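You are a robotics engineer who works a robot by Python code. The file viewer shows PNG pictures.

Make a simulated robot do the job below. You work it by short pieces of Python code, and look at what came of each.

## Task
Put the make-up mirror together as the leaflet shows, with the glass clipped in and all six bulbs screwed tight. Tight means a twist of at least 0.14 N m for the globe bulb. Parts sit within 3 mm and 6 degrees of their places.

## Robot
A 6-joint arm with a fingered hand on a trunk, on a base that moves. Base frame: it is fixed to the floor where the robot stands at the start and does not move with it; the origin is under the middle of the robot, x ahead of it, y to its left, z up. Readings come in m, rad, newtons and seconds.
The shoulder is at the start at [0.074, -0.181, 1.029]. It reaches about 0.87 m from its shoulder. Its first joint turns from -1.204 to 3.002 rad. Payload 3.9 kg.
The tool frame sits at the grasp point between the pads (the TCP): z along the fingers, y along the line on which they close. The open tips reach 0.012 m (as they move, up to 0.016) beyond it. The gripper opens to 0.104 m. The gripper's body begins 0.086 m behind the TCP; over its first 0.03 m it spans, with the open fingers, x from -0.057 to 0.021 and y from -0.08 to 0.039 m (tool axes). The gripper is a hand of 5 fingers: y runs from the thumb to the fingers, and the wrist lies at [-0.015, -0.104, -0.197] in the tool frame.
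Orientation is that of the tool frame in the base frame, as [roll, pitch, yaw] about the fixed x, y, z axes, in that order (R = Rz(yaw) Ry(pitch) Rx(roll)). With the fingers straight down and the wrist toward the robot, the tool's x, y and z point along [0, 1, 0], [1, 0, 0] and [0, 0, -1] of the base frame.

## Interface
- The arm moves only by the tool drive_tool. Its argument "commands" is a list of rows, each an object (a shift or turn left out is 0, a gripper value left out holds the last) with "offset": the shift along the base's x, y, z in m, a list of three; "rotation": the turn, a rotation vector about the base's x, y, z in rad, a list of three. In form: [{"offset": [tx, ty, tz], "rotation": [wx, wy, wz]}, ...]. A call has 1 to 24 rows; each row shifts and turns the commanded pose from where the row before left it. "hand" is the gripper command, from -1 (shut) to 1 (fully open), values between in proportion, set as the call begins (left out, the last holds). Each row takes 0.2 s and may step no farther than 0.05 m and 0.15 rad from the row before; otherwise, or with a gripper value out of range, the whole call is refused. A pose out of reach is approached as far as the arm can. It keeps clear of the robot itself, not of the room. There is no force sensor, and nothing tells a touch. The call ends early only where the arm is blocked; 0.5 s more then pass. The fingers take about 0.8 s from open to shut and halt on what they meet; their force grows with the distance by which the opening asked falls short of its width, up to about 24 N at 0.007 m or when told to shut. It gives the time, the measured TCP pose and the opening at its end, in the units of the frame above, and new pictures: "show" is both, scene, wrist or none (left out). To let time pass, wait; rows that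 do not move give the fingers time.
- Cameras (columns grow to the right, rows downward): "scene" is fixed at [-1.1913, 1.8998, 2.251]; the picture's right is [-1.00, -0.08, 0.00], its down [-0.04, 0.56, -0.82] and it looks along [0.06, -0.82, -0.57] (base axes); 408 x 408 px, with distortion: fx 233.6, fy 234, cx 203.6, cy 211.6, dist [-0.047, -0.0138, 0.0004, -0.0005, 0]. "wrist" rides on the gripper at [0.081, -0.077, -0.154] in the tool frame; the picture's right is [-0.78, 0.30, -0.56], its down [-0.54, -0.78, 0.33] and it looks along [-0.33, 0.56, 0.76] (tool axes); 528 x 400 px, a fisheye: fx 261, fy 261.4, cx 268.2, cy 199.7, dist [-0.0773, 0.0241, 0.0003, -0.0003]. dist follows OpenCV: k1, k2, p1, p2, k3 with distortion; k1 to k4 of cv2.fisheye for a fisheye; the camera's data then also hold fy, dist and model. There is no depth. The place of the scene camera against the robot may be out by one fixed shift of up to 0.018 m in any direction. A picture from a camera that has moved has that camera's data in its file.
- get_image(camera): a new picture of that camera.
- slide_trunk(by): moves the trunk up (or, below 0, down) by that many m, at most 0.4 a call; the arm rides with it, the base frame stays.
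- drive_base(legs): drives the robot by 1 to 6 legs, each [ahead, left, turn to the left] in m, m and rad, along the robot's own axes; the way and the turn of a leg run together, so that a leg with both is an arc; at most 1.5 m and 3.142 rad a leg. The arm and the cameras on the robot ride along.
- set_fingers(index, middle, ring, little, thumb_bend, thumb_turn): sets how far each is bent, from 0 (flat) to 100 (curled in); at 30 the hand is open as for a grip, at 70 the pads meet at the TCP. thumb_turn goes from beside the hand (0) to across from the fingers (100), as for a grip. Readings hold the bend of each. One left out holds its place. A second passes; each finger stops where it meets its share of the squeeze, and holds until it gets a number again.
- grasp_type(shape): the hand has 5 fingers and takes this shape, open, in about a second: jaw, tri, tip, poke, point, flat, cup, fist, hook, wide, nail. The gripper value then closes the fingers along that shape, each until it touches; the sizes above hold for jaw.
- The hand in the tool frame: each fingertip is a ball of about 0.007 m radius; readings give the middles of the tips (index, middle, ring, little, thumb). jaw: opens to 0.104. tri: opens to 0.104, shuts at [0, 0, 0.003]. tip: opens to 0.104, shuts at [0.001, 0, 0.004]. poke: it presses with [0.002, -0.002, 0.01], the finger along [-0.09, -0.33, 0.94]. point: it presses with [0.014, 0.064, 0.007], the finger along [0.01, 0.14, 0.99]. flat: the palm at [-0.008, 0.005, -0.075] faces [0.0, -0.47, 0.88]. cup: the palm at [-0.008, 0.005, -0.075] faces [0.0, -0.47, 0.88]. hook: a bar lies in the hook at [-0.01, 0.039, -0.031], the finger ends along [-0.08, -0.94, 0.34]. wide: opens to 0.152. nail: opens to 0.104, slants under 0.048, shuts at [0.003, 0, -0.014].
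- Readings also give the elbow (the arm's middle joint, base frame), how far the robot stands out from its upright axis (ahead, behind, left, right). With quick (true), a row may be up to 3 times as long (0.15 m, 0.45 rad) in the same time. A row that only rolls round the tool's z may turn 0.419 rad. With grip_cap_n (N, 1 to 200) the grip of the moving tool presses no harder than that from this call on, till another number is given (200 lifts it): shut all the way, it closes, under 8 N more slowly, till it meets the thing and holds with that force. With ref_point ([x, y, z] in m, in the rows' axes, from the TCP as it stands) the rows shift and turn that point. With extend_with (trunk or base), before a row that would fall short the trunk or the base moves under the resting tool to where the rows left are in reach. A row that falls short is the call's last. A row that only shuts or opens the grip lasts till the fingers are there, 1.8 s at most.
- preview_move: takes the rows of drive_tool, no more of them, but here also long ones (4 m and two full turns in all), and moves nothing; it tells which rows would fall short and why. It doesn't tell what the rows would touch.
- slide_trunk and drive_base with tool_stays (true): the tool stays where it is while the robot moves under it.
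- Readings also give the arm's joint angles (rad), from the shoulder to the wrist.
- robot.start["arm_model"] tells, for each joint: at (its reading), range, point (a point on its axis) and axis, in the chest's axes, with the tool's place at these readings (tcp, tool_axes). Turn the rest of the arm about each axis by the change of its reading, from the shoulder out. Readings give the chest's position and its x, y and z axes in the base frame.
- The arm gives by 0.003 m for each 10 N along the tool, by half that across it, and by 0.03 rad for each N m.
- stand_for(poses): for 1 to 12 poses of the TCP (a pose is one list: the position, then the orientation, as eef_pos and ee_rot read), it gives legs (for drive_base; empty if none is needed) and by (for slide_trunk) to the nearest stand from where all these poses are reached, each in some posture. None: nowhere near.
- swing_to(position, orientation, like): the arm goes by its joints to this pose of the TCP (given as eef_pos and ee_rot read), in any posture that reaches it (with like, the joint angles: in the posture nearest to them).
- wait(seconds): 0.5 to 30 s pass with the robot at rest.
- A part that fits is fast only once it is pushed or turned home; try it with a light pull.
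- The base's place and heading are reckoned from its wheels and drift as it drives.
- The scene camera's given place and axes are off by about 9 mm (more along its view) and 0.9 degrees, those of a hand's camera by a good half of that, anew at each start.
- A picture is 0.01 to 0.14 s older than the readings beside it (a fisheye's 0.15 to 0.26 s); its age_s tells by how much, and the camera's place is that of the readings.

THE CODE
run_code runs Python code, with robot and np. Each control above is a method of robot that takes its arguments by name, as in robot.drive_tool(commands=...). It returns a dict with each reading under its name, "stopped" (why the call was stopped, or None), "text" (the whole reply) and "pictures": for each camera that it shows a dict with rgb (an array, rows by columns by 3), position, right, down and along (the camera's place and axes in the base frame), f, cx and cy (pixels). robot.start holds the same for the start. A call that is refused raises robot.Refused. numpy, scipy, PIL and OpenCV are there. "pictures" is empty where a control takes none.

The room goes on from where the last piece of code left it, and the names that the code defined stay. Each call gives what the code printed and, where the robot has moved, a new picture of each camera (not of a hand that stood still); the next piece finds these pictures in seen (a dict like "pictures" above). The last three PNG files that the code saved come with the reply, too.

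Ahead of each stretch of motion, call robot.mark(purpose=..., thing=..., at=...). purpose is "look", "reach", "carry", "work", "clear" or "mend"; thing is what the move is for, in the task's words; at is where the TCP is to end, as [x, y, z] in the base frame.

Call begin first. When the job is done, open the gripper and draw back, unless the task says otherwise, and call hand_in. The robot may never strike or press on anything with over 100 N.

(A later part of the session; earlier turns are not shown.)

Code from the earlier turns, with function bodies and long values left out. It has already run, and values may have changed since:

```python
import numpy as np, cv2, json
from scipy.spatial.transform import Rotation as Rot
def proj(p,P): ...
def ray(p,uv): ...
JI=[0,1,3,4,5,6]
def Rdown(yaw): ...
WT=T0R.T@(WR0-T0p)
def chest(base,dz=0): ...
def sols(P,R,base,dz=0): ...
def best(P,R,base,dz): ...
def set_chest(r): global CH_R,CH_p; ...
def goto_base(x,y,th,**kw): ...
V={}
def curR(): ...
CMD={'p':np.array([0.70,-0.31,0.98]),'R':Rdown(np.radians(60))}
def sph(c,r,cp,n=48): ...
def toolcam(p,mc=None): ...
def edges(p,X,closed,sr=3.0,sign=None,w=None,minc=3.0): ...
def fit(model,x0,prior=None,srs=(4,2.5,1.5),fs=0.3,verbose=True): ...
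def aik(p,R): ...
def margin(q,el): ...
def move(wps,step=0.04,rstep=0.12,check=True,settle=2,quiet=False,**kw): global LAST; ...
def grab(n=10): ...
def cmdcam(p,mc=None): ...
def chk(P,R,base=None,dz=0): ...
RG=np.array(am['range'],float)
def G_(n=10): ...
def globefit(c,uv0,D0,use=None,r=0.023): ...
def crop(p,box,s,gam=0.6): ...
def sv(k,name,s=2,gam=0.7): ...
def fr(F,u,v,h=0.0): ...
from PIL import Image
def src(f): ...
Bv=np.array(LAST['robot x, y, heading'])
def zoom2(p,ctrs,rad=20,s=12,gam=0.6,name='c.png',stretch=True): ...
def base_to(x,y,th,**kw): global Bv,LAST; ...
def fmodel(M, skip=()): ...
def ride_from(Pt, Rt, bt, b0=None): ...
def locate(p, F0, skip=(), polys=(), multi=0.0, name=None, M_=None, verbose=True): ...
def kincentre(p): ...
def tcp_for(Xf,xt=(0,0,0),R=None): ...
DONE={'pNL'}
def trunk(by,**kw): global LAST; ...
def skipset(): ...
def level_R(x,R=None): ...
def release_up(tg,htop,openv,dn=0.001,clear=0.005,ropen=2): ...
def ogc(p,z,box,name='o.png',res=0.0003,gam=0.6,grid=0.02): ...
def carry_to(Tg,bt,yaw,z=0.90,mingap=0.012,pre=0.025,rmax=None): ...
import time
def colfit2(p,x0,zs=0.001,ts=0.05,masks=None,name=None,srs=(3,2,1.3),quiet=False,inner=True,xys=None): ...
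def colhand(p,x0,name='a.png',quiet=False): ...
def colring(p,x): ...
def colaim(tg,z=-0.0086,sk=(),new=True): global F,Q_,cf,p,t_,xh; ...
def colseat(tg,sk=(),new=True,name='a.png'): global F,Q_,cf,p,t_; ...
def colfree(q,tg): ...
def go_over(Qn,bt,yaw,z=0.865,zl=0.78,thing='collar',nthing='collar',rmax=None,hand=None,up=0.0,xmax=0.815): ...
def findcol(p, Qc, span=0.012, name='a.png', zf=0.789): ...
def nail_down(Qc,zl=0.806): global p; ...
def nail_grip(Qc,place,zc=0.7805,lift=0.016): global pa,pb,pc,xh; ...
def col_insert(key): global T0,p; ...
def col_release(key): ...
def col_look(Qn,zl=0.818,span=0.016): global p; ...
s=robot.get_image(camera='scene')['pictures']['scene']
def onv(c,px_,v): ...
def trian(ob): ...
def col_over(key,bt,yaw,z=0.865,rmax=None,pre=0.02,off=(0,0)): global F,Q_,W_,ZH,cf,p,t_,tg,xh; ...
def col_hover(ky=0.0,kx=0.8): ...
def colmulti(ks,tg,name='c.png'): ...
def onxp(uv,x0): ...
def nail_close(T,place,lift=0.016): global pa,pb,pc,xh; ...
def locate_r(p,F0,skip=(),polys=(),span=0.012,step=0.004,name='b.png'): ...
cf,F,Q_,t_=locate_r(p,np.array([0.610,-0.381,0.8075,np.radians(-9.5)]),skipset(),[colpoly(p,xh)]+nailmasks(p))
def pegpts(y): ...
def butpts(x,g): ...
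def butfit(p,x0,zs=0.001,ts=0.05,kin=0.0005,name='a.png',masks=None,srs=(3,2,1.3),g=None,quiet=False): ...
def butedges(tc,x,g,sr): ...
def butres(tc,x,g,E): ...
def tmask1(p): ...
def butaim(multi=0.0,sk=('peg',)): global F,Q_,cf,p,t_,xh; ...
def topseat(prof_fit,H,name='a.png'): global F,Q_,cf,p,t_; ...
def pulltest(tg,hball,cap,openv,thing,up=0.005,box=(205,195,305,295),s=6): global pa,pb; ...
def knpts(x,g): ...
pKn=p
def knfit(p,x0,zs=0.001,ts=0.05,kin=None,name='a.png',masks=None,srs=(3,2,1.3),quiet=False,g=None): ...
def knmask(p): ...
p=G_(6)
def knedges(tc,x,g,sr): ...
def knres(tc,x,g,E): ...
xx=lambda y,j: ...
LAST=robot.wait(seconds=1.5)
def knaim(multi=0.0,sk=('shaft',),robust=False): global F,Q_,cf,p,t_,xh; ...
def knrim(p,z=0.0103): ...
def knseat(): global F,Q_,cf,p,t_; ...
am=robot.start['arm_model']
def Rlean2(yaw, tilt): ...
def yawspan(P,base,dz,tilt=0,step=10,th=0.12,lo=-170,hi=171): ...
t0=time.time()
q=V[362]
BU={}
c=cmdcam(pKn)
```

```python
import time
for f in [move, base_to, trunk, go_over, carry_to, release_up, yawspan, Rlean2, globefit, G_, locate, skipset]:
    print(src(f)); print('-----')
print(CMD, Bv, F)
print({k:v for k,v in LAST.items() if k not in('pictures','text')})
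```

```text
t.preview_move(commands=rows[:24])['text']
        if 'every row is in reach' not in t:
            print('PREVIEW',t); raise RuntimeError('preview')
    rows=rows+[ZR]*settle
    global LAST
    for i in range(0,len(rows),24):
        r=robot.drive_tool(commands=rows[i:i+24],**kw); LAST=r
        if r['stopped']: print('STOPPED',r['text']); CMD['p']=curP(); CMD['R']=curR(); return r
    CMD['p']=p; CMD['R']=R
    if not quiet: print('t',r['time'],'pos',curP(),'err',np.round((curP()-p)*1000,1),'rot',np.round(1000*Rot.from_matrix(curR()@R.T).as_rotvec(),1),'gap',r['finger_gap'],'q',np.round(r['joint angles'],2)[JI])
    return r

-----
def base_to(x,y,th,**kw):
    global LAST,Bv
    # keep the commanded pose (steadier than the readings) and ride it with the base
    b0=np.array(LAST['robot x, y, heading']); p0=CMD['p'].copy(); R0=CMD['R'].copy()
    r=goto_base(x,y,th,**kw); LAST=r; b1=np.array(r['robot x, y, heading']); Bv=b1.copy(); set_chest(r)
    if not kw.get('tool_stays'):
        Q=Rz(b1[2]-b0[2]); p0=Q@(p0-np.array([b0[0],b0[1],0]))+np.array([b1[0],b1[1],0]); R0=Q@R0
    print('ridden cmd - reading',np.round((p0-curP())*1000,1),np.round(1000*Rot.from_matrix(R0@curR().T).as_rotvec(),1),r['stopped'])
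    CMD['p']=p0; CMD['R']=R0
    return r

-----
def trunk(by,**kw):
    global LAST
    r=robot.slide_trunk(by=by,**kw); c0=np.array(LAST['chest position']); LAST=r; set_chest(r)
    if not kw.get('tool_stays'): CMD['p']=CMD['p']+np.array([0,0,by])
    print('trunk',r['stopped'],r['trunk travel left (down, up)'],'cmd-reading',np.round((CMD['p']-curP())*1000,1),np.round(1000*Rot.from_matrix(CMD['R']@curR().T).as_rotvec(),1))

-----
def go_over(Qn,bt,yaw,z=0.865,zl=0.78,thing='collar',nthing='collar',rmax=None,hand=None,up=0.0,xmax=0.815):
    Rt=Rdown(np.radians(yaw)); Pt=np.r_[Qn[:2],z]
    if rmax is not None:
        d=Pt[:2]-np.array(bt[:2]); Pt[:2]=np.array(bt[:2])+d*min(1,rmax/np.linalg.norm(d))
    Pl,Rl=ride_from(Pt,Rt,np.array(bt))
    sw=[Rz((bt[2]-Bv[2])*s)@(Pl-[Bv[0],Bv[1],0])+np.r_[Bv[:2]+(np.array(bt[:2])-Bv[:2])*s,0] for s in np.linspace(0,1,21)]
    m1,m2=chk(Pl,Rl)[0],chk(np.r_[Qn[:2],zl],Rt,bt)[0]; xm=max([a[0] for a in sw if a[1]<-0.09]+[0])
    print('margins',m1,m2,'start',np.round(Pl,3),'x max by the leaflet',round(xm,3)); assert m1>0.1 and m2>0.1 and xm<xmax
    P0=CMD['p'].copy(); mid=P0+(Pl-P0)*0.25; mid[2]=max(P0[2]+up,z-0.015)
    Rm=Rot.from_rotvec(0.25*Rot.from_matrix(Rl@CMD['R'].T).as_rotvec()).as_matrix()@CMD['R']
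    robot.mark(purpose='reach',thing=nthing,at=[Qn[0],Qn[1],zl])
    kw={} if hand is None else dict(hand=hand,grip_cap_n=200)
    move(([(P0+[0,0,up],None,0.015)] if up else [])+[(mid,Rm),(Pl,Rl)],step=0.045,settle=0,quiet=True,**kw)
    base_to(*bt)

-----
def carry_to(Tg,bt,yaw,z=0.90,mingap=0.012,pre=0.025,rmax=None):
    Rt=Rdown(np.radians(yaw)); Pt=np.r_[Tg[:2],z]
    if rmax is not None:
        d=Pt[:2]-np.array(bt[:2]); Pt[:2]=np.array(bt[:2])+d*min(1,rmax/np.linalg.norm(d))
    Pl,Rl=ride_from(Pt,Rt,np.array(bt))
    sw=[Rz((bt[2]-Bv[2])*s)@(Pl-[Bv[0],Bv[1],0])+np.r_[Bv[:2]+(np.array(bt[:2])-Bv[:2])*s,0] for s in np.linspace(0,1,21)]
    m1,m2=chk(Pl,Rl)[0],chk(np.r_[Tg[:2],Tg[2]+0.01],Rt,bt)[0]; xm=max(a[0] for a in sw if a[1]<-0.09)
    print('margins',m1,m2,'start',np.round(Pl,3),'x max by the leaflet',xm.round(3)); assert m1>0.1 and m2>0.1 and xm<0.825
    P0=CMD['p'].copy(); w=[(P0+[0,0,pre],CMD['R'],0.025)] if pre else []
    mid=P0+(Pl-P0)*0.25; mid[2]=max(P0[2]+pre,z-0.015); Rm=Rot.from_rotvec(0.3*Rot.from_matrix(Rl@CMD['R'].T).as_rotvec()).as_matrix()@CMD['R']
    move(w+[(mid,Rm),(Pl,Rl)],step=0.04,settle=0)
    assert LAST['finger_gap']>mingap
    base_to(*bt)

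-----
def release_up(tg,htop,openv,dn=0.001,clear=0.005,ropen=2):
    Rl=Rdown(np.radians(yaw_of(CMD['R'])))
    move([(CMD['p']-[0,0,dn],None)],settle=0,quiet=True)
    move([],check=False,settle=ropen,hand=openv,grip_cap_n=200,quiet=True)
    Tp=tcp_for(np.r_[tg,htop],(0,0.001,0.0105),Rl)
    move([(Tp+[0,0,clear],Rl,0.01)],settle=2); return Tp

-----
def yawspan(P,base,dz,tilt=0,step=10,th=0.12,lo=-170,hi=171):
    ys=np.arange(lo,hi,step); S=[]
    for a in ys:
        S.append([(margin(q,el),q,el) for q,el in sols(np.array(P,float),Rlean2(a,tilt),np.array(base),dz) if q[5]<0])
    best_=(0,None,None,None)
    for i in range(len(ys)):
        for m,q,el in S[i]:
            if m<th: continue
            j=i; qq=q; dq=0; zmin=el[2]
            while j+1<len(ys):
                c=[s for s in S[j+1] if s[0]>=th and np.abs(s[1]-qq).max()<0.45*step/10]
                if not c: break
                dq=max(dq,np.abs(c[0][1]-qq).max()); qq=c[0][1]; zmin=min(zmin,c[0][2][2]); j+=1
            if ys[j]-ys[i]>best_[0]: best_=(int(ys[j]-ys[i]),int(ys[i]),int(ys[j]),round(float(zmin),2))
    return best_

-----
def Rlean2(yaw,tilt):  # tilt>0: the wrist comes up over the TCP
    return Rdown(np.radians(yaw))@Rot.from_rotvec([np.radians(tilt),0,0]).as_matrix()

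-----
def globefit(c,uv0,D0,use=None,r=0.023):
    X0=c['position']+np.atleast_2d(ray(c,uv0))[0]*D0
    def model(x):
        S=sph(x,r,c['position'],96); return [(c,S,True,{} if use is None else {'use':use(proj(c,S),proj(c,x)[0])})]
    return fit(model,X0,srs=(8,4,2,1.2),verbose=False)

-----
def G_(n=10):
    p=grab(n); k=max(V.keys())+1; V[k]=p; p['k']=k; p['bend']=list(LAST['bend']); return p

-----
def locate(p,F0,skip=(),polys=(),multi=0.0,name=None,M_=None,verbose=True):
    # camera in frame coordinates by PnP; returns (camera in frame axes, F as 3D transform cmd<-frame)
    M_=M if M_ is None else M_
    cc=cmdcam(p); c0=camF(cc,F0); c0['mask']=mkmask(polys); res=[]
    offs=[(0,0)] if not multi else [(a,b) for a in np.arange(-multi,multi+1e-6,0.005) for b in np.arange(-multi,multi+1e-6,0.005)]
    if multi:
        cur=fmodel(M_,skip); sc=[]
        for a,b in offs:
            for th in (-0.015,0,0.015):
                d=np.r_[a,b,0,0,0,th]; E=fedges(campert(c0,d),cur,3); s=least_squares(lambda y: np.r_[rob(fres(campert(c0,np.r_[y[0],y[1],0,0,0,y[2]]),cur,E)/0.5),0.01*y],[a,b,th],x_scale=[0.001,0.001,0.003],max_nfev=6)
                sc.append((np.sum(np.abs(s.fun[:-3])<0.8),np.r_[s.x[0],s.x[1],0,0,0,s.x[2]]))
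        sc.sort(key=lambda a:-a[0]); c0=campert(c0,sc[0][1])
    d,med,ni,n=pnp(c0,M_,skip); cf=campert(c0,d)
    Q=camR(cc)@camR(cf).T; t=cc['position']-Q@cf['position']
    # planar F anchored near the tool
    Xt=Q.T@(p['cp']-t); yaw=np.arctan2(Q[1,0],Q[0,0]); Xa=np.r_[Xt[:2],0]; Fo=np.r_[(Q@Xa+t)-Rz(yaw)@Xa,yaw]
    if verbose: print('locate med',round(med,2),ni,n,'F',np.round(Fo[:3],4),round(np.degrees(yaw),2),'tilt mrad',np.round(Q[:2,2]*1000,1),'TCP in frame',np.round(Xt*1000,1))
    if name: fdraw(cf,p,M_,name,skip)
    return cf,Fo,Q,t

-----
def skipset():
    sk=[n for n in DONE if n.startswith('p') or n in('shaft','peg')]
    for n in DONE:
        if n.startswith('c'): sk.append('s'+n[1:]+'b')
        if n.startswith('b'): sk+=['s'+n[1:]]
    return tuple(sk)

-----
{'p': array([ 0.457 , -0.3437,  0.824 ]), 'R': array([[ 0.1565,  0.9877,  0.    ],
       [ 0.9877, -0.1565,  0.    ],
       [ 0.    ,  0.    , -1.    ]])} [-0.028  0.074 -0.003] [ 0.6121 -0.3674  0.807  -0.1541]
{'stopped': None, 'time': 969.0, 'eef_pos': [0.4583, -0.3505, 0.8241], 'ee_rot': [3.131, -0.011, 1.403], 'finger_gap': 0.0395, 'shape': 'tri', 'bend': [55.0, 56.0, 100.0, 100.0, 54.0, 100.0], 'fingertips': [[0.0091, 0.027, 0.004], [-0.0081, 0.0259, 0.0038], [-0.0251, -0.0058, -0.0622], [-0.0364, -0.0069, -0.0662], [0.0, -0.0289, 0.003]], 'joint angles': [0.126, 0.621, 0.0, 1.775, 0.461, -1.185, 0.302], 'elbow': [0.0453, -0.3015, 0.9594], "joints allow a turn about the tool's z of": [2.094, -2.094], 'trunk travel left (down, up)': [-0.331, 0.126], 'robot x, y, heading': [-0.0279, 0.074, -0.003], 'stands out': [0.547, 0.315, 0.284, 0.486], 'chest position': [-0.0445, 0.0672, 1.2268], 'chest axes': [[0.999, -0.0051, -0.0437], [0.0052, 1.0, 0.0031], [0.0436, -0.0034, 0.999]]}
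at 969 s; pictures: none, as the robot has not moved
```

```python
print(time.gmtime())
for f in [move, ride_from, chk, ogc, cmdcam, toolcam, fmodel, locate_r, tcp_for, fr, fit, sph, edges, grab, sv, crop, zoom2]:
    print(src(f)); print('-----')
p=G_(); sv(p['k'],'cur')
s=robot.get_image(camera='scene'); 
from PIL import Image
Image.fromarray(s['pictures']['scene']['rgb'] if 'pictures' in s else s['rgb']).resize((1224,1224),Image.LANCZOS).save('sc.png')
```

```text
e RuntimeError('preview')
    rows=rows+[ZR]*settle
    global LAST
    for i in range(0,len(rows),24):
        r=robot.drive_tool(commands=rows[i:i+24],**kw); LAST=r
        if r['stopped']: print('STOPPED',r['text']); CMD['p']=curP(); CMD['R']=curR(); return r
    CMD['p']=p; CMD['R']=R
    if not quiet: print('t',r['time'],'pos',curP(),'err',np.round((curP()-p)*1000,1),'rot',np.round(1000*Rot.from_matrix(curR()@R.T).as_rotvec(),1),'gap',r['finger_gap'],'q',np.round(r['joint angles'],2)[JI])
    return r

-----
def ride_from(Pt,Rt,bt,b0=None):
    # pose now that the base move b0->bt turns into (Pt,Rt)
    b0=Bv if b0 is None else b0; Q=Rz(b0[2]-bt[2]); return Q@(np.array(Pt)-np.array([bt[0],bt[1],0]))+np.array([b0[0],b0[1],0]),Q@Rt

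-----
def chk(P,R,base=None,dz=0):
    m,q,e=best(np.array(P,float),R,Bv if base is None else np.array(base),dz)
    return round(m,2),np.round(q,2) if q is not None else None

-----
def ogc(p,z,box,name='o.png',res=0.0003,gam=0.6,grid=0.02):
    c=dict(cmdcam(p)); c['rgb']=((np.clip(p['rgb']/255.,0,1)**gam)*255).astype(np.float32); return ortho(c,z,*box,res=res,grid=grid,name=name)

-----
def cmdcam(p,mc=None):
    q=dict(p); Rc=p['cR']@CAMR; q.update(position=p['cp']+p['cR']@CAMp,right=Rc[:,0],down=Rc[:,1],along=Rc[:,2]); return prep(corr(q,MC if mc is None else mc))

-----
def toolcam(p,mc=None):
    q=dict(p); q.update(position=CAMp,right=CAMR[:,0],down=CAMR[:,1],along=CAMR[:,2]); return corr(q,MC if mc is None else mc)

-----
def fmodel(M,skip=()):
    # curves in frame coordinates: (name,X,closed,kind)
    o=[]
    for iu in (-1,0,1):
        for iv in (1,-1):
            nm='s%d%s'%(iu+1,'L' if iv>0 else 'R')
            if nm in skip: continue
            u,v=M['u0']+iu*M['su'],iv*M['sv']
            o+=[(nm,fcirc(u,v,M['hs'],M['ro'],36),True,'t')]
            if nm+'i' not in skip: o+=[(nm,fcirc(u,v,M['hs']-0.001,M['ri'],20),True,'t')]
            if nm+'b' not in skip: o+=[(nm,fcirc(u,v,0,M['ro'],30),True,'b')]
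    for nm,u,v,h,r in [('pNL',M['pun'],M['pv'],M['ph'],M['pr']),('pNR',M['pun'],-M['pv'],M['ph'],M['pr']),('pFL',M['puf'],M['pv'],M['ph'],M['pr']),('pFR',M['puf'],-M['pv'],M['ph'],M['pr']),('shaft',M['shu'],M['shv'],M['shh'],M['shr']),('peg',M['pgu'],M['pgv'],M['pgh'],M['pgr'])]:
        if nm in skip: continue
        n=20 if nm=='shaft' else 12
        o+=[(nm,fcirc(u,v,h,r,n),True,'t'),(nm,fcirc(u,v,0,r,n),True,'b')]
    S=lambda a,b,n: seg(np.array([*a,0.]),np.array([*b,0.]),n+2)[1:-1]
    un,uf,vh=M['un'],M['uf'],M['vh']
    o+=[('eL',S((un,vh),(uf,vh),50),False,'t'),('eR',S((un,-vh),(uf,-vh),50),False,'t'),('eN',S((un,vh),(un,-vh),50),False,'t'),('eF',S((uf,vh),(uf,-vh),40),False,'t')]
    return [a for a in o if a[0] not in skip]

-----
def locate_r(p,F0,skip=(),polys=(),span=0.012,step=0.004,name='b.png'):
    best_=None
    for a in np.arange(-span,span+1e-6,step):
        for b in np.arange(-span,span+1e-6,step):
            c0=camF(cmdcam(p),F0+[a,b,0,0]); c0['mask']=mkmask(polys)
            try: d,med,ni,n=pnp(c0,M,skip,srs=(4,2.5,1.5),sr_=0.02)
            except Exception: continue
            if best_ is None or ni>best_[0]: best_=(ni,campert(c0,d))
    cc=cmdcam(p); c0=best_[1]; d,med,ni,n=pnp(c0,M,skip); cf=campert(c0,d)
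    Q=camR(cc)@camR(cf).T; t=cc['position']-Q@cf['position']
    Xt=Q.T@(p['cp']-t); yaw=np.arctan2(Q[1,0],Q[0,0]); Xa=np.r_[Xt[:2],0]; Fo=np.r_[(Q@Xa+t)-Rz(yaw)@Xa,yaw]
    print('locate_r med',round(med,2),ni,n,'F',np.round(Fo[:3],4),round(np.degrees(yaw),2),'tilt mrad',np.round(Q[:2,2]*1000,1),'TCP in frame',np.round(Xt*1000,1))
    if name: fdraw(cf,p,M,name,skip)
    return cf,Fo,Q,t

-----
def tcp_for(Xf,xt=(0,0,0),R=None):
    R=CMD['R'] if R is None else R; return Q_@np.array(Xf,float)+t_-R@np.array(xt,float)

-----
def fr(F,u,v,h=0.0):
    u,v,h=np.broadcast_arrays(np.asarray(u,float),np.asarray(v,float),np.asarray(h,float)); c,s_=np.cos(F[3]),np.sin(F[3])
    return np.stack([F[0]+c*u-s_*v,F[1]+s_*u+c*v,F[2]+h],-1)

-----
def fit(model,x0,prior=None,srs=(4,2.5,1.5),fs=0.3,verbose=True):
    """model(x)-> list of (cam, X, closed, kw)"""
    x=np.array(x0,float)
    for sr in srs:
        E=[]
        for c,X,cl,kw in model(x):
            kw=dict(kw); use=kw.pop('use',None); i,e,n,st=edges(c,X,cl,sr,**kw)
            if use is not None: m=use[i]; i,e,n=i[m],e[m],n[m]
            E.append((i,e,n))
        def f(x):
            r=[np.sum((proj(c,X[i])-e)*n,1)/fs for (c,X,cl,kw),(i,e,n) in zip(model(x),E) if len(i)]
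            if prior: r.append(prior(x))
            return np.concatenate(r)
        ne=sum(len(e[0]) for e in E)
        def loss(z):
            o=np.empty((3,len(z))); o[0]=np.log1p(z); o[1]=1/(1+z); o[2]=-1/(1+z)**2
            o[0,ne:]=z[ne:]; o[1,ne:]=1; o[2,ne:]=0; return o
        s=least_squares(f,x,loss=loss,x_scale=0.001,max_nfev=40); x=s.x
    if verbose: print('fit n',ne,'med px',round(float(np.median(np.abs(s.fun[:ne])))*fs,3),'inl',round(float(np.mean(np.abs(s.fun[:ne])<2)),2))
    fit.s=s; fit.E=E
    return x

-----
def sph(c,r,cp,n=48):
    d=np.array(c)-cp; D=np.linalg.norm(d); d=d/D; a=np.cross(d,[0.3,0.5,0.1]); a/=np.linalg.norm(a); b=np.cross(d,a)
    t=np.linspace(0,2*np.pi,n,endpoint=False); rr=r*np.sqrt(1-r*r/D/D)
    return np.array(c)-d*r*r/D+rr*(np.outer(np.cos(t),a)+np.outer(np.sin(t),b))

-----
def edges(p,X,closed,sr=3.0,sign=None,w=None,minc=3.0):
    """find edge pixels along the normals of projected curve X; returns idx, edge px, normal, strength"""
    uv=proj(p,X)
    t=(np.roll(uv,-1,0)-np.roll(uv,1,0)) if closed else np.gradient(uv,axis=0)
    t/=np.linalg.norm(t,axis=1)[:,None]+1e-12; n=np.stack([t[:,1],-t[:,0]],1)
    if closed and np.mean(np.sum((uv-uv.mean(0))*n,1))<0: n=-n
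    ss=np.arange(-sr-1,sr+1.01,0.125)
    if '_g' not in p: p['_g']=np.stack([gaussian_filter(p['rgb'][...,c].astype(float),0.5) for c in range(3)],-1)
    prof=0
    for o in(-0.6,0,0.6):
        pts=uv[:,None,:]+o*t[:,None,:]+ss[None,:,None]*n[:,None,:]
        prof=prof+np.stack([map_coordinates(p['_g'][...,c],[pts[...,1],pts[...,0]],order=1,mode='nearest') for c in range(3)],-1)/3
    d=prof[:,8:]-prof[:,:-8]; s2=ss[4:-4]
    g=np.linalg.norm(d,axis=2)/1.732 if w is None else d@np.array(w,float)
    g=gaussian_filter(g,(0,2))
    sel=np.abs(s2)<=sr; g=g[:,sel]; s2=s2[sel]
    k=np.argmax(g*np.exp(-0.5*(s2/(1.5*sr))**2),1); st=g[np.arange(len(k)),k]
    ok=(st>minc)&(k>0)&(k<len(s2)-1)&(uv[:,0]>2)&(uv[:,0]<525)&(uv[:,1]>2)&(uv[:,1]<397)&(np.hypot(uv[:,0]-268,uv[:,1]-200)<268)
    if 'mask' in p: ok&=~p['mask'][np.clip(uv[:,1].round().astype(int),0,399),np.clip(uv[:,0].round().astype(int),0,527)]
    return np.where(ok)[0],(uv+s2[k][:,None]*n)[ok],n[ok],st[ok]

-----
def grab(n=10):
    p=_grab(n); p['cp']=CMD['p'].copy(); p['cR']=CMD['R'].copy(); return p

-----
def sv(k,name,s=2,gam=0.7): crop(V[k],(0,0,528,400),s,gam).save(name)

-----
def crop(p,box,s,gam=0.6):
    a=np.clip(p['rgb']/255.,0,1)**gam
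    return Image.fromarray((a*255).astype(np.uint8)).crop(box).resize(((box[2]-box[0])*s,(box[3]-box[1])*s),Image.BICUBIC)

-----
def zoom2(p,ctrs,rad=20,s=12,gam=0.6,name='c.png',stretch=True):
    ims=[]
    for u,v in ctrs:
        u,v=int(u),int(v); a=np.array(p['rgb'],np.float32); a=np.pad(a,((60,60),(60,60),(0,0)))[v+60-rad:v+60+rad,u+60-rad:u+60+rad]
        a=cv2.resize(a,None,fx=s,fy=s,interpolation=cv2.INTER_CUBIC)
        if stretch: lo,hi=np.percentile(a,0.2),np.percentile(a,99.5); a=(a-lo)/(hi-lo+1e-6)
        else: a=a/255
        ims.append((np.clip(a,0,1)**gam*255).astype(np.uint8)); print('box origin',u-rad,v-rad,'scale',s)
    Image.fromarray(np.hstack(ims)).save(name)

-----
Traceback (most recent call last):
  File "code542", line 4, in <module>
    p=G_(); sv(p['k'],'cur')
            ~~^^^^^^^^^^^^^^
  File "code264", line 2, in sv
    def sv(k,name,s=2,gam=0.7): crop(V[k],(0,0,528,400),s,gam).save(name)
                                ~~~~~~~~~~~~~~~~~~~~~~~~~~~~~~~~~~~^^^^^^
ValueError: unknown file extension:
at 969 s; pictures: none, as the robot has not moved
```

```python
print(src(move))
sv(p['k'],'cur.png')
s=robot.get_image(camera='scene'); print(s.keys())
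from PIL import Image
Image.fromarray(s['pictures']['scene']['rgb'] if 'pictures' in s else s['rgb']).resize((1224,1224),Image.LANCZOS).save('sc.png')
import os; print(sorted(os.listdir('.'))[:200])
```

```text
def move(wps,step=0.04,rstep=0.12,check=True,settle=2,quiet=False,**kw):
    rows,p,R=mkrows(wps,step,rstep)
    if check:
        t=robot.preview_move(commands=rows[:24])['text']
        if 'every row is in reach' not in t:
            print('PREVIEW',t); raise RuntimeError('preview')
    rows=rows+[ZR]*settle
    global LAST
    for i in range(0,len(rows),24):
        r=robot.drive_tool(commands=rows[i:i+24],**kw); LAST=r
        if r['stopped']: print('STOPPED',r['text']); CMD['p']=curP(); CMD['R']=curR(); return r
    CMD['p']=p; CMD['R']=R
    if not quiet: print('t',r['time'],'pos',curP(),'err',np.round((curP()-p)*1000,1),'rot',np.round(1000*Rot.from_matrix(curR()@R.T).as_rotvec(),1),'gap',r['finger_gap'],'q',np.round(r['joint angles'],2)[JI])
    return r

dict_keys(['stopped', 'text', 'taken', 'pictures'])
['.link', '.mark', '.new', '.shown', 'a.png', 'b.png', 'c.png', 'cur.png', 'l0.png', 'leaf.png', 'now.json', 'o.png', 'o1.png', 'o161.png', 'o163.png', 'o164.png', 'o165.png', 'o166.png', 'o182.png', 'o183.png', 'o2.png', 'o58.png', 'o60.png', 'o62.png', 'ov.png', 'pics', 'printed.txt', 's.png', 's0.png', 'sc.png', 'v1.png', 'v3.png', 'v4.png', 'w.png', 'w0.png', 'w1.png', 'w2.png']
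at 969 s; pictures: cur.png, sc.png
```

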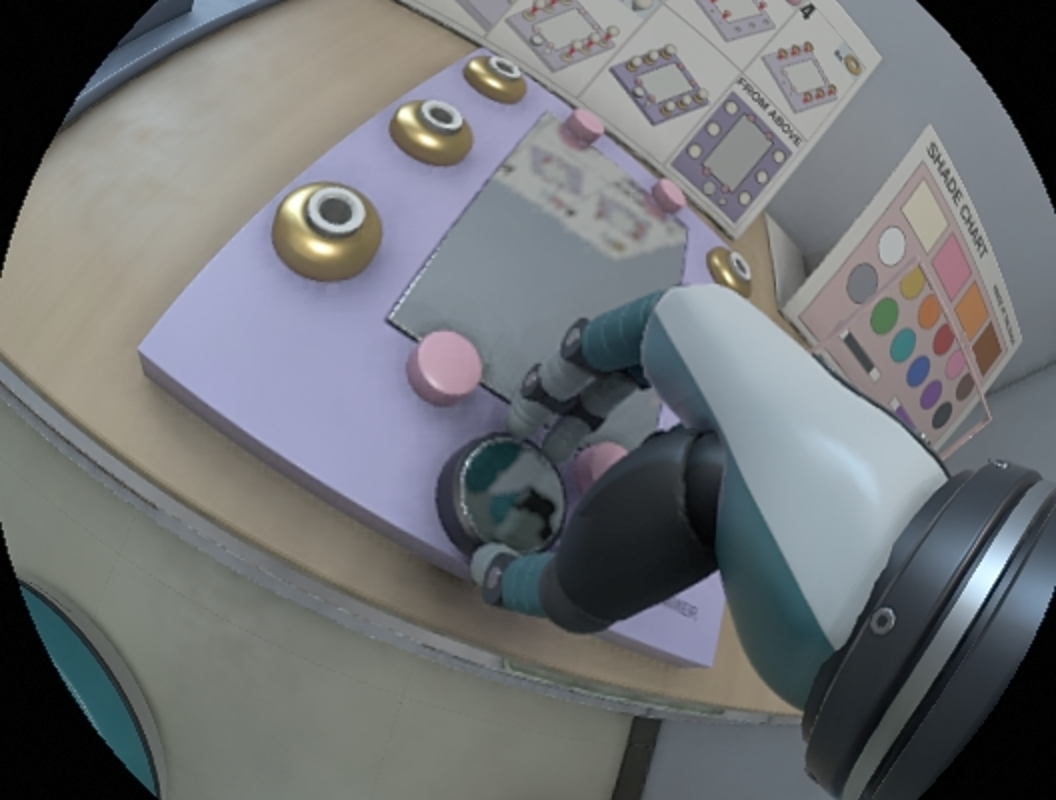

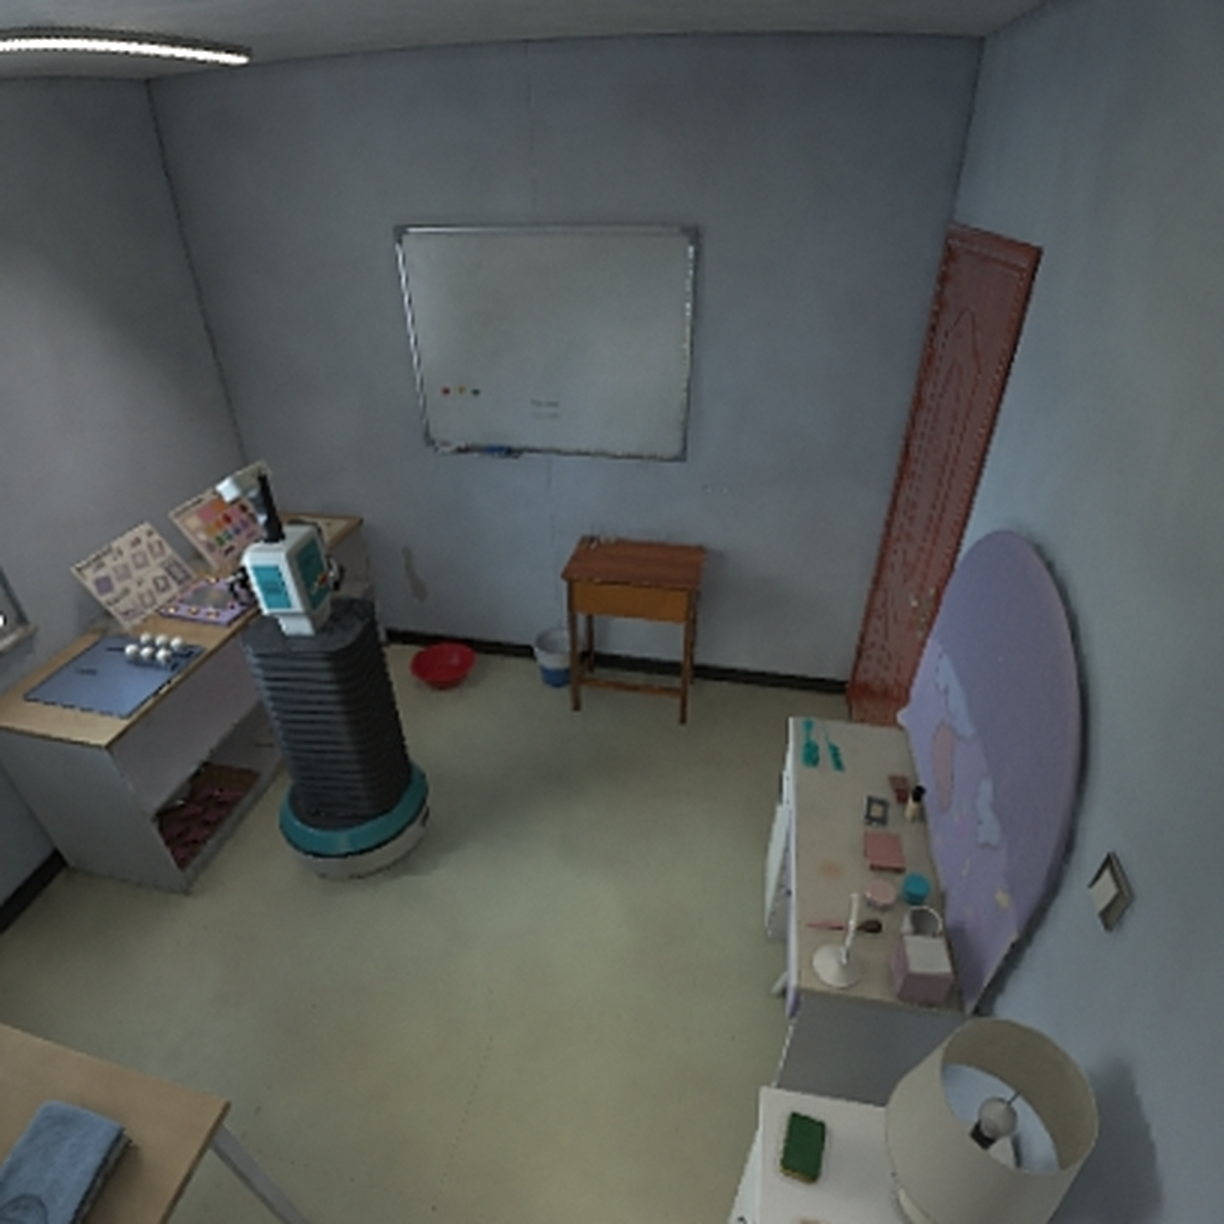

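View /workdir/runs/start0/leaf.png

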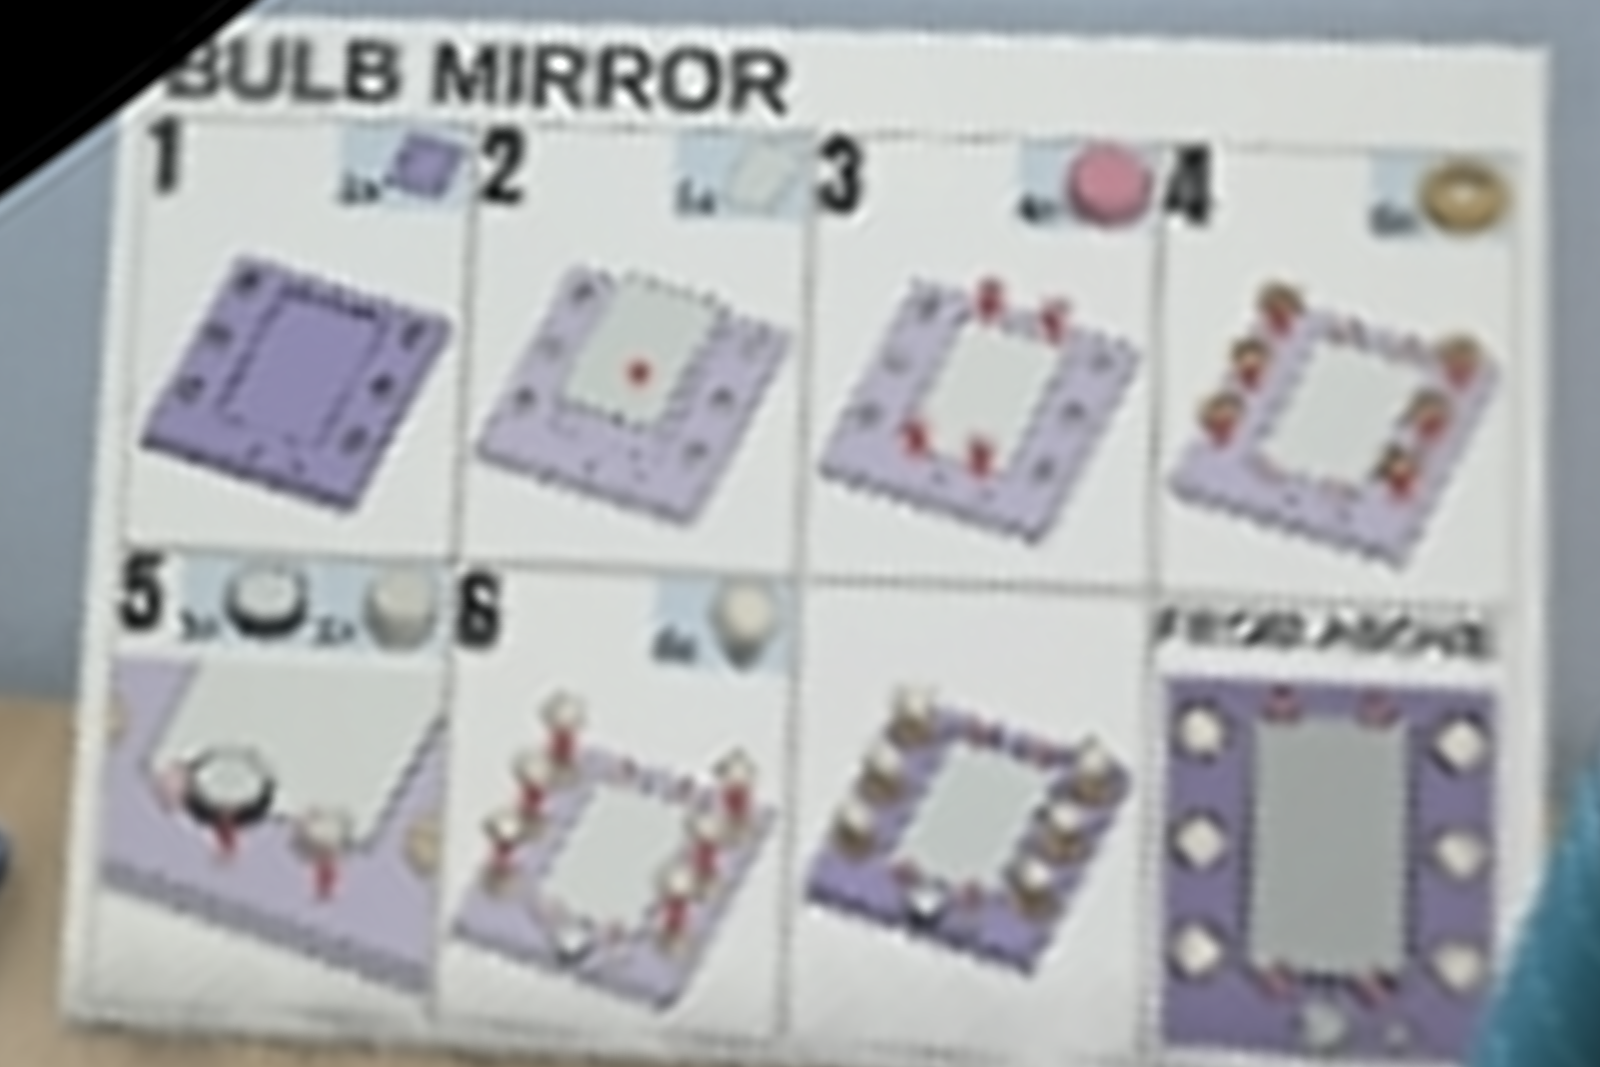

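```python
robot.mark(purpose='clear',thing='knob',at=[0.457,-0.344,0.904])
move([],check=False,settle=2,hand=0.1,grip_cap_n=200)
trunk(0.08)
BU={1:(0.531,0.062),2:(0.601,0.052),3:(0.670,0.043),4:(0.52,-0.014),5:(0.589,-0.024),6:(0.659,-0.033)}
go_over(np.array(BU[6]),(0.08,-0.05,0.75),39,z=0.935,zl=0.835,nthing='bulb')
move([(np.r_[BU[6],0.915],Rdown(np.radians(39)))],settle=3)
p=G_(); sv(p['k'],'a.png')
ogc(p,0.836,(0.46,0.76,-0.12,0.14),'o.png',res=0.0003)
```

```text
t 970.4 pos [ 0.4591 -0.3503  0.8231] err [ 2.1 -6.6 -0.9] rot [  8.6  -9.1 -14.7] gap 0.0576 q [ 0.13  0.62  1.77  0.46 -1.18  0.3 ]
trunk None [-0.411, 0.046] cmd-reading [-0.3  9.   4.1] [-10.8  14.5  13.7]
margins 0.49 0.55 start [ 0.406 -0.31   0.935] x max by the leaflet 0.633
t 975.8 stopped None pos [ 0.6632 -0.0585  0.9348] rot [ 3.125 -0.012  2.212] gap 0.0576 q [-0.09  0.75  0.    2.03  0.52 -1.2   0.42] bend [48.0, 48.0, 95.0, 96.0, 48.0, 100.0]
base [0.0809, -0.0589, 0.722] [0.5, 0.322, 0.284, 0.486]
ridden cmd - reading [-3.1  0.3  0.2] [-19.6   6.   11.6] None
t 977.3 pos [ 0.663  -0.0331  0.9137] err [ 4.  -0.1 -1.3] rot [ 22.1  -3.6 -15.6] gap 0.0576 q [ 0.    0.58  1.96  0.44 -1.25  0.28]
at 977 s; pictures: scene, wrist, a.png, o.png
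```

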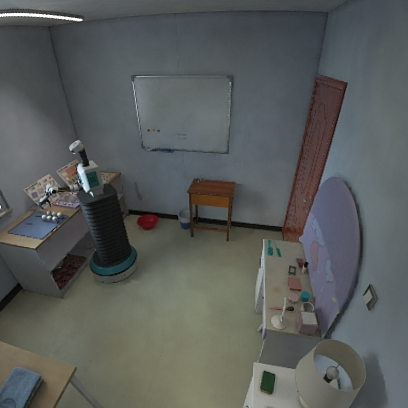

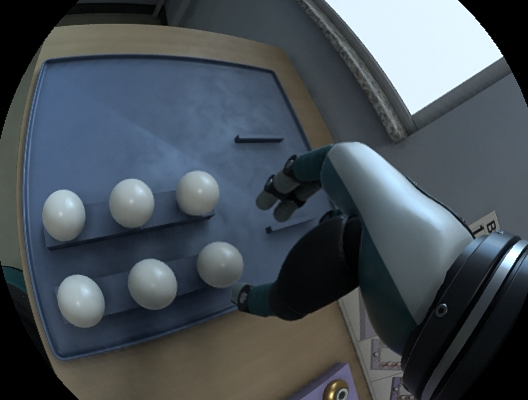

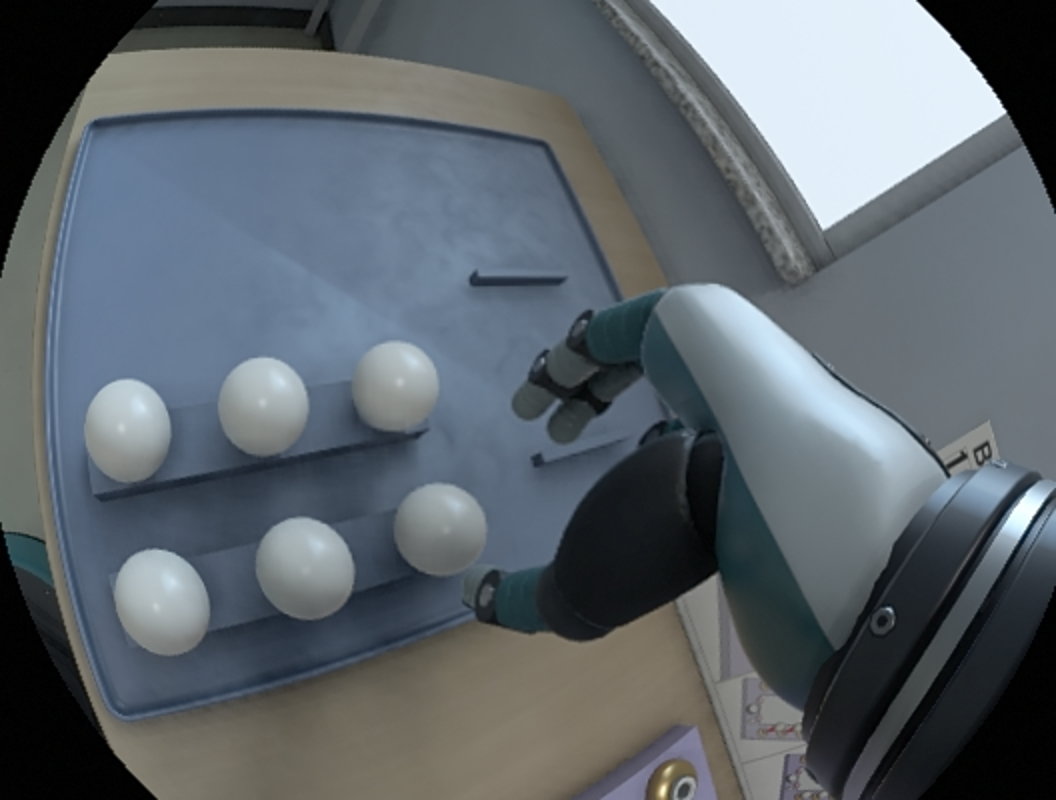

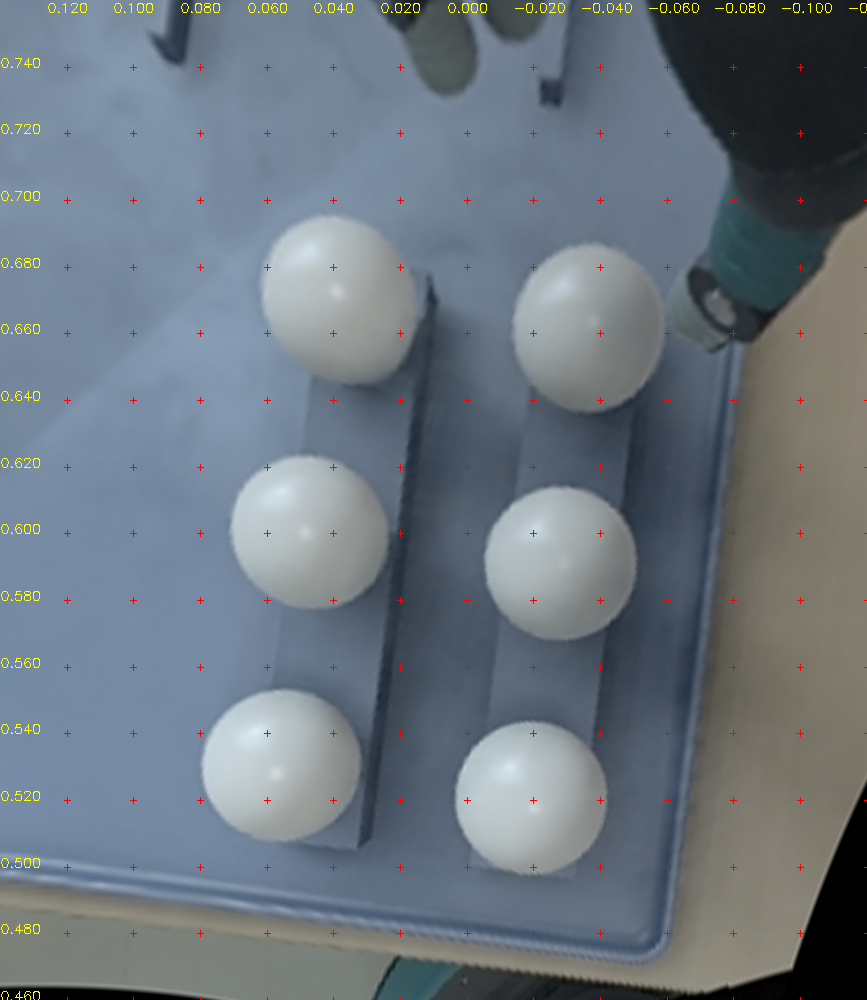

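```python
c=cmdcam(p)
uvs={1:(64,215),2:(132,203),3:(198,193),4:(81,301),5:(152,284),6:(220,265)}
GB={}
for k,uv in uvs.items():
    X0=np.r_[BU[k],0.836]; D0=np.linalg.norm(X0-c['position'])
    x=globefit(c,np.array(uv,float),D0,r=0.0225); GB[k]=x
    print(k,np.round(x,4),round(float(np.median(np.abs(fit.s.fun)))*0.3,3),len(fit.s.fun))
print(np.linalg.norm(GB[1]-GB[2]),np.linalg.norm(GB[2]-GB[3]),np.linalg.norm(GB[4]-GB[5]),np.linalg.norm(GB[5]-GB[6]),np.linalg.norm(GB[1]-GB[4]),np.linalg.norm(GB[3]-GB[6]))
zoom2(p,[uvs[5],uvs[6]],rad=32,s=10,gam=1.0)
pb0=p
```

```text
1 [0.5305 0.0556 0.8342] 0.085 96
2 [0.6003 0.0472 0.8339] 0.065 96
3 [0.6699 0.038  0.8342] 0.162 93
4 [ 0.5211 -0.0193  0.8363] 0.074 96
5 [ 0.5906 -0.0281  0.8367] 0.075 96
6 [ 0.6603 -0.0366  0.8368] 0.064 95
0.07026220299185426 0.0701934555709894 0.07006588182564369 0.07026231187746447 0.07554734599865288 0.0752528294995191
box origin 120 252 scale 10
box origin 188 233 scale 10
at 977 s; pictures: c.png
```

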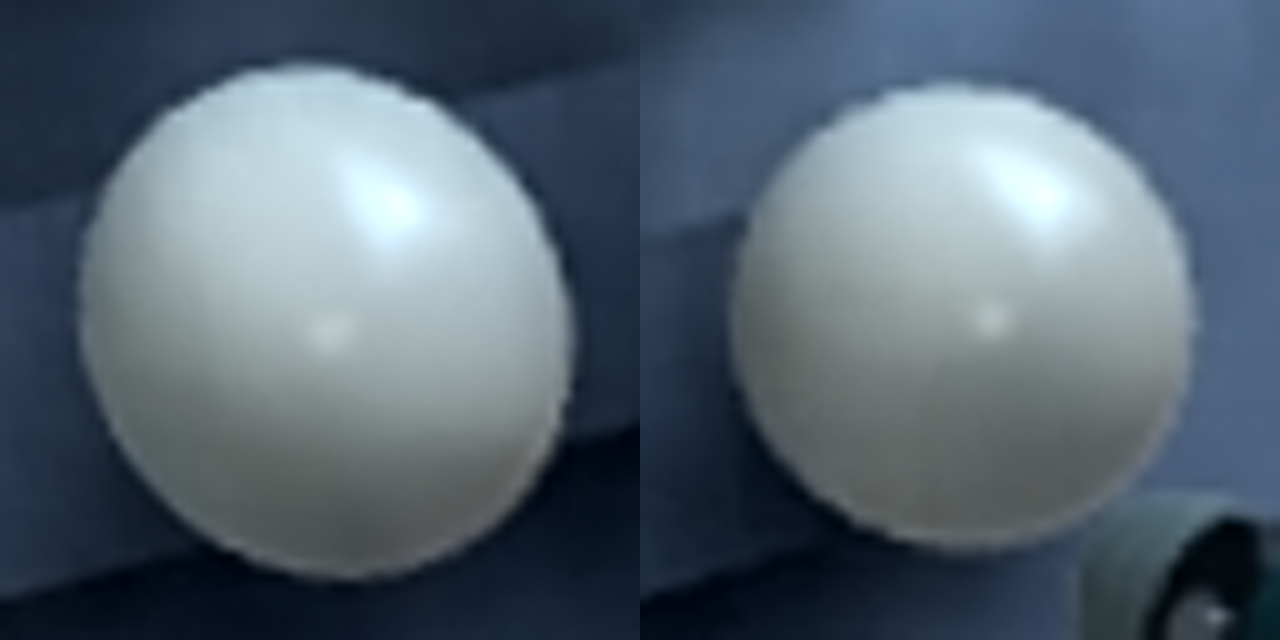

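```python
def planen(Xs):
    Xs=np.array(Xs); A=np.c_[Xs[:,:2]-Xs[:,:2].mean(0),np.ones(len(Xs))]; a=np.linalg.lstsq(A,Xs[:,2],rcond=None)[0]; n=np.r_[-a[0],-a[1],1]; return n/np.linalg.norm(n)
def tiltR(n):
    ax=np.cross([0,0,1.],n); return Rot.from_rotvec(ax/max(np.linalg.norm(ax),1e-12)*np.arcsin(np.linalg.norm(ax))).as_matrix()
n=planen(list(GB.values())); print('normal',np.round(n*1000,1),'reading says',np.round(1000*(CMD['R']@curR().T@np.array([0,0,1.])),1))
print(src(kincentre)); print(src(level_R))
XG=np.array([0.0005,0.0005,0.0025])
Rp=tiltR(n)@Rdown(np.radians(39)); Tp=GB[6]-Rp@XG
robot.mark(purpose='reach',thing='bulb',at=list(Tp))
move([(Tp+0.04*n,Rp,0.025),(Tp+0.002*n,Rp,0.013)],settle=3)
p=G_(); sv(p['k'],'a.png')
```

```text
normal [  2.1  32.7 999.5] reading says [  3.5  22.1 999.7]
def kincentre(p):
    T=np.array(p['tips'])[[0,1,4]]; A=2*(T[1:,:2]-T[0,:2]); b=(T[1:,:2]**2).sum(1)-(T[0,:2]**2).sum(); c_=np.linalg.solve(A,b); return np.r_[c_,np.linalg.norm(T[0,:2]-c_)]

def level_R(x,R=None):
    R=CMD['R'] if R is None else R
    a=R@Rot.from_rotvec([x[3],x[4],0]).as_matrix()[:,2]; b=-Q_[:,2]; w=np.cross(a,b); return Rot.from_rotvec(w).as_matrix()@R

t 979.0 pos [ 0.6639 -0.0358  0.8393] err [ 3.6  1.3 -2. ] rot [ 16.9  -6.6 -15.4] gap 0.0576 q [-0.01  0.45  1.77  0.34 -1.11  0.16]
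at 979 s; pictures: scene, wrist, a.png
```

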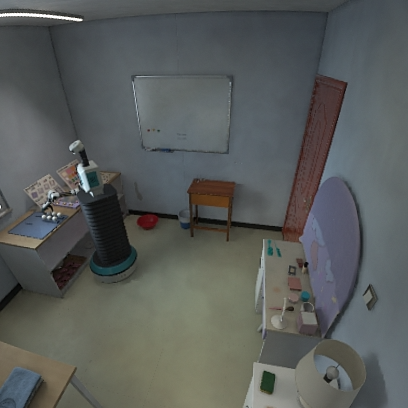

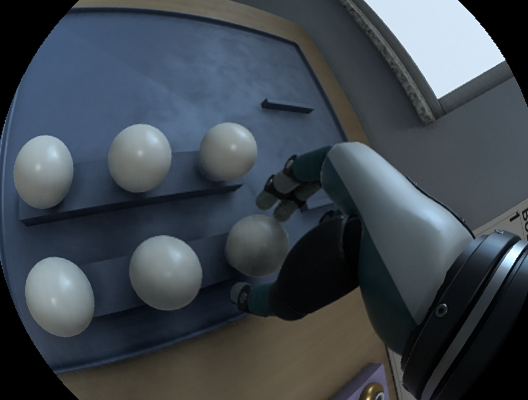

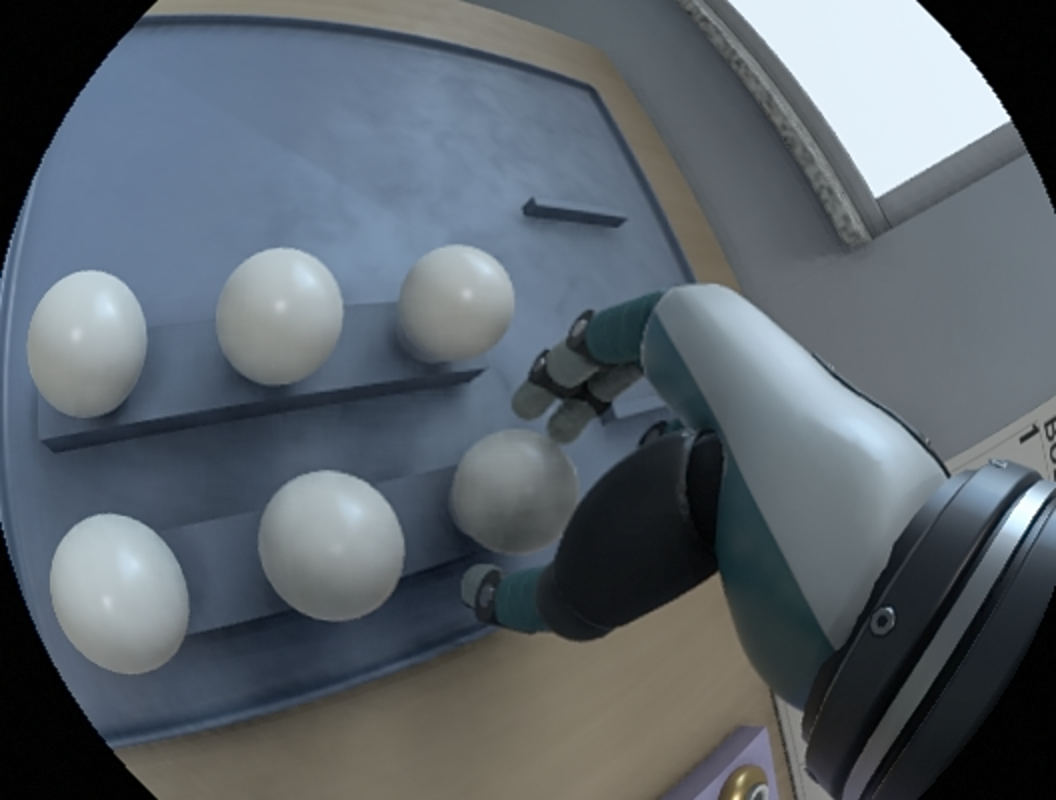

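```python
def globes(p,G0,keys,r=0.0225,usef=None):
    c=cmdcam(p); o={}
    for k in keys:
        uv=proj(c,G0[k][None])[0]; D0=np.linalg.norm(G0[k]-c['position'])
        x=globefit(c,uv,D0,r=r,use=(usef or {}).get(k)); o[k]=x
        print(k,np.round(x,4),'d',np.round((x-G0[k])*1000,1),'med',round(float(np.median(np.abs(fit.s.fun)))*0.3,3),len(fit.s.fun))
    return o
ang=lambda S,c0: np.degrees(np.arctan2(S[:,1]-c0[1],S[:,0]-c0[0]))
G2=globes(p,GB,[1,2,3,4,5,6],usef={6:lambda S,c0: ~(((ang(S,c0)>-70)&(ang(S,c0)<60))|(np.abs(ang(S,c0))>140)),3:lambda S,c0: ~(ang(S,c0)>90)})
print('normal',np.round(planen([G2[k] for k in (1,2,3,4,5,6)])*1000,1),'tool -z',np.round(-CMD['R'][:,2]*1000,1))
def kab(A,B):
    A=np.array(A);B=np.array(B); R_,_=Rot.align_vectors(B-B.mean(0),A-A.mean(0)); R_=R_.as_matrix(); return R_,B.mean(0)-R_@A.mean(0)
R_,tt=kab([GB[k] for k in (1,2,3,4,5)],[G2[k] for k in (1,2,3,4,5)])
g6=R_@GB[6]+tt
print('in tool: direct',np.round(CMD['R'].T@(G2[6]-CMD['p'])*1000,1),'by neighbours',np.round(CMD['R'].T@(g6-CMD['p'])*1000,1))
print(LAST['fingertips'])
```

```text
1 [0.5308 0.0557 0.8367] d [0.2 0.1 2.5] med 0.083 96
2 [0.6003 0.0475 0.8362] d [0.  0.3 2.3] med 0.09 96
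3 [0.6704 0.0385 0.8358] d [0.5 0.5 1.5] med 0.064 69
4 [ 0.5211 -0.0189  0.8382] d [0.1 0.4 1.9] med 0.089 96
5 [ 0.5907 -0.0278  0.8383] d [0.1 0.3 1.6] med 0.066 96
6 [ 0.6603 -0.0362  0.8377] d [-0.   0.4  0.9] med 0.068 35
normal [  8.1  23.4 999.7] tool -z [  2.1  32.7 999.5]
in tool: direct [0.8 0.7 3.5] by neighbours [0.6 0.9 3.5]
[[0.0091, 0.0356, 0.0036], [-0.0089, 0.0352, 0.0042], [-0.0251, -0.0066, -0.0563], [-0.0362, -0.0081, -0.0617], [0.0, -0.0374, 0.0033]]
at 979 s; pictures: none, as the robot has not moved
```

```python
nn=-CMD['R'][:,2]
move([(CMD['p']-0.001*nn,None)],settle=0,quiet=True)
move([],check=False,settle=3,hand=-1,grip_cap_n=12)
p=G_(); pg=p; print(LAST['fingertips'],LAST['bend'])
robot.mark(purpose='carry',thing='bulb',at=list(np.round(fr(F,0.0975,0.11345,0.05),3)))
move([(CMD['p']+0.024*nn,None,0.008),(CMD['p']+0.05*nn,None,0.015)],settle=2)
p=G_(); sv(p['k'],'a.png'); print(LAST['fingertips'],LAST['bend'])
zoom2(p,[(255,248)],rad=60,s=8,gam=0.7)
```

```text
t 981.5 pos [ 0.6638 -0.0366  0.8384] err [ 3.5  0.6 -1.9] rot [ 16.9  -6.6 -15.4] gap 0.0366 q [-0.01  0.45  1.77  0.34 -1.1   0.16]
[[0.0089, 0.0248, 0.0039], [-0.0095, 0.0239, 0.0032], [-0.0248, -0.0069, -0.0605], [-0.0357, -0.0077, -0.0672], [0.0005, -0.0275, 0.0029]] [56.0, 57.0, 99.0, 100.0, 55.0, 100.0]
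t 983.2 pos [ 0.6634 -0.0337  0.8904] err [3.  1.8 0.1] rot [ 16.9  -6.6 -15.4] gap 0.0358 q [ 0.01  0.52  1.9   0.38 -1.24  0.22]
[[0.0089, 0.0248, 0.0039], [-0.0087, 0.0244, 0.0037], [-0.0243, -0.0044, -0.0647], [-0.0369, -0.0058, -0.07], [0.0005, -0.0275, 0.0029]] [56.0, 57.0, 100.0, 100.0, 55.0, 100.0]
box origin 195 188 scale 8
at 983 s; pictures: scene, wrist, a.png, c.png
```

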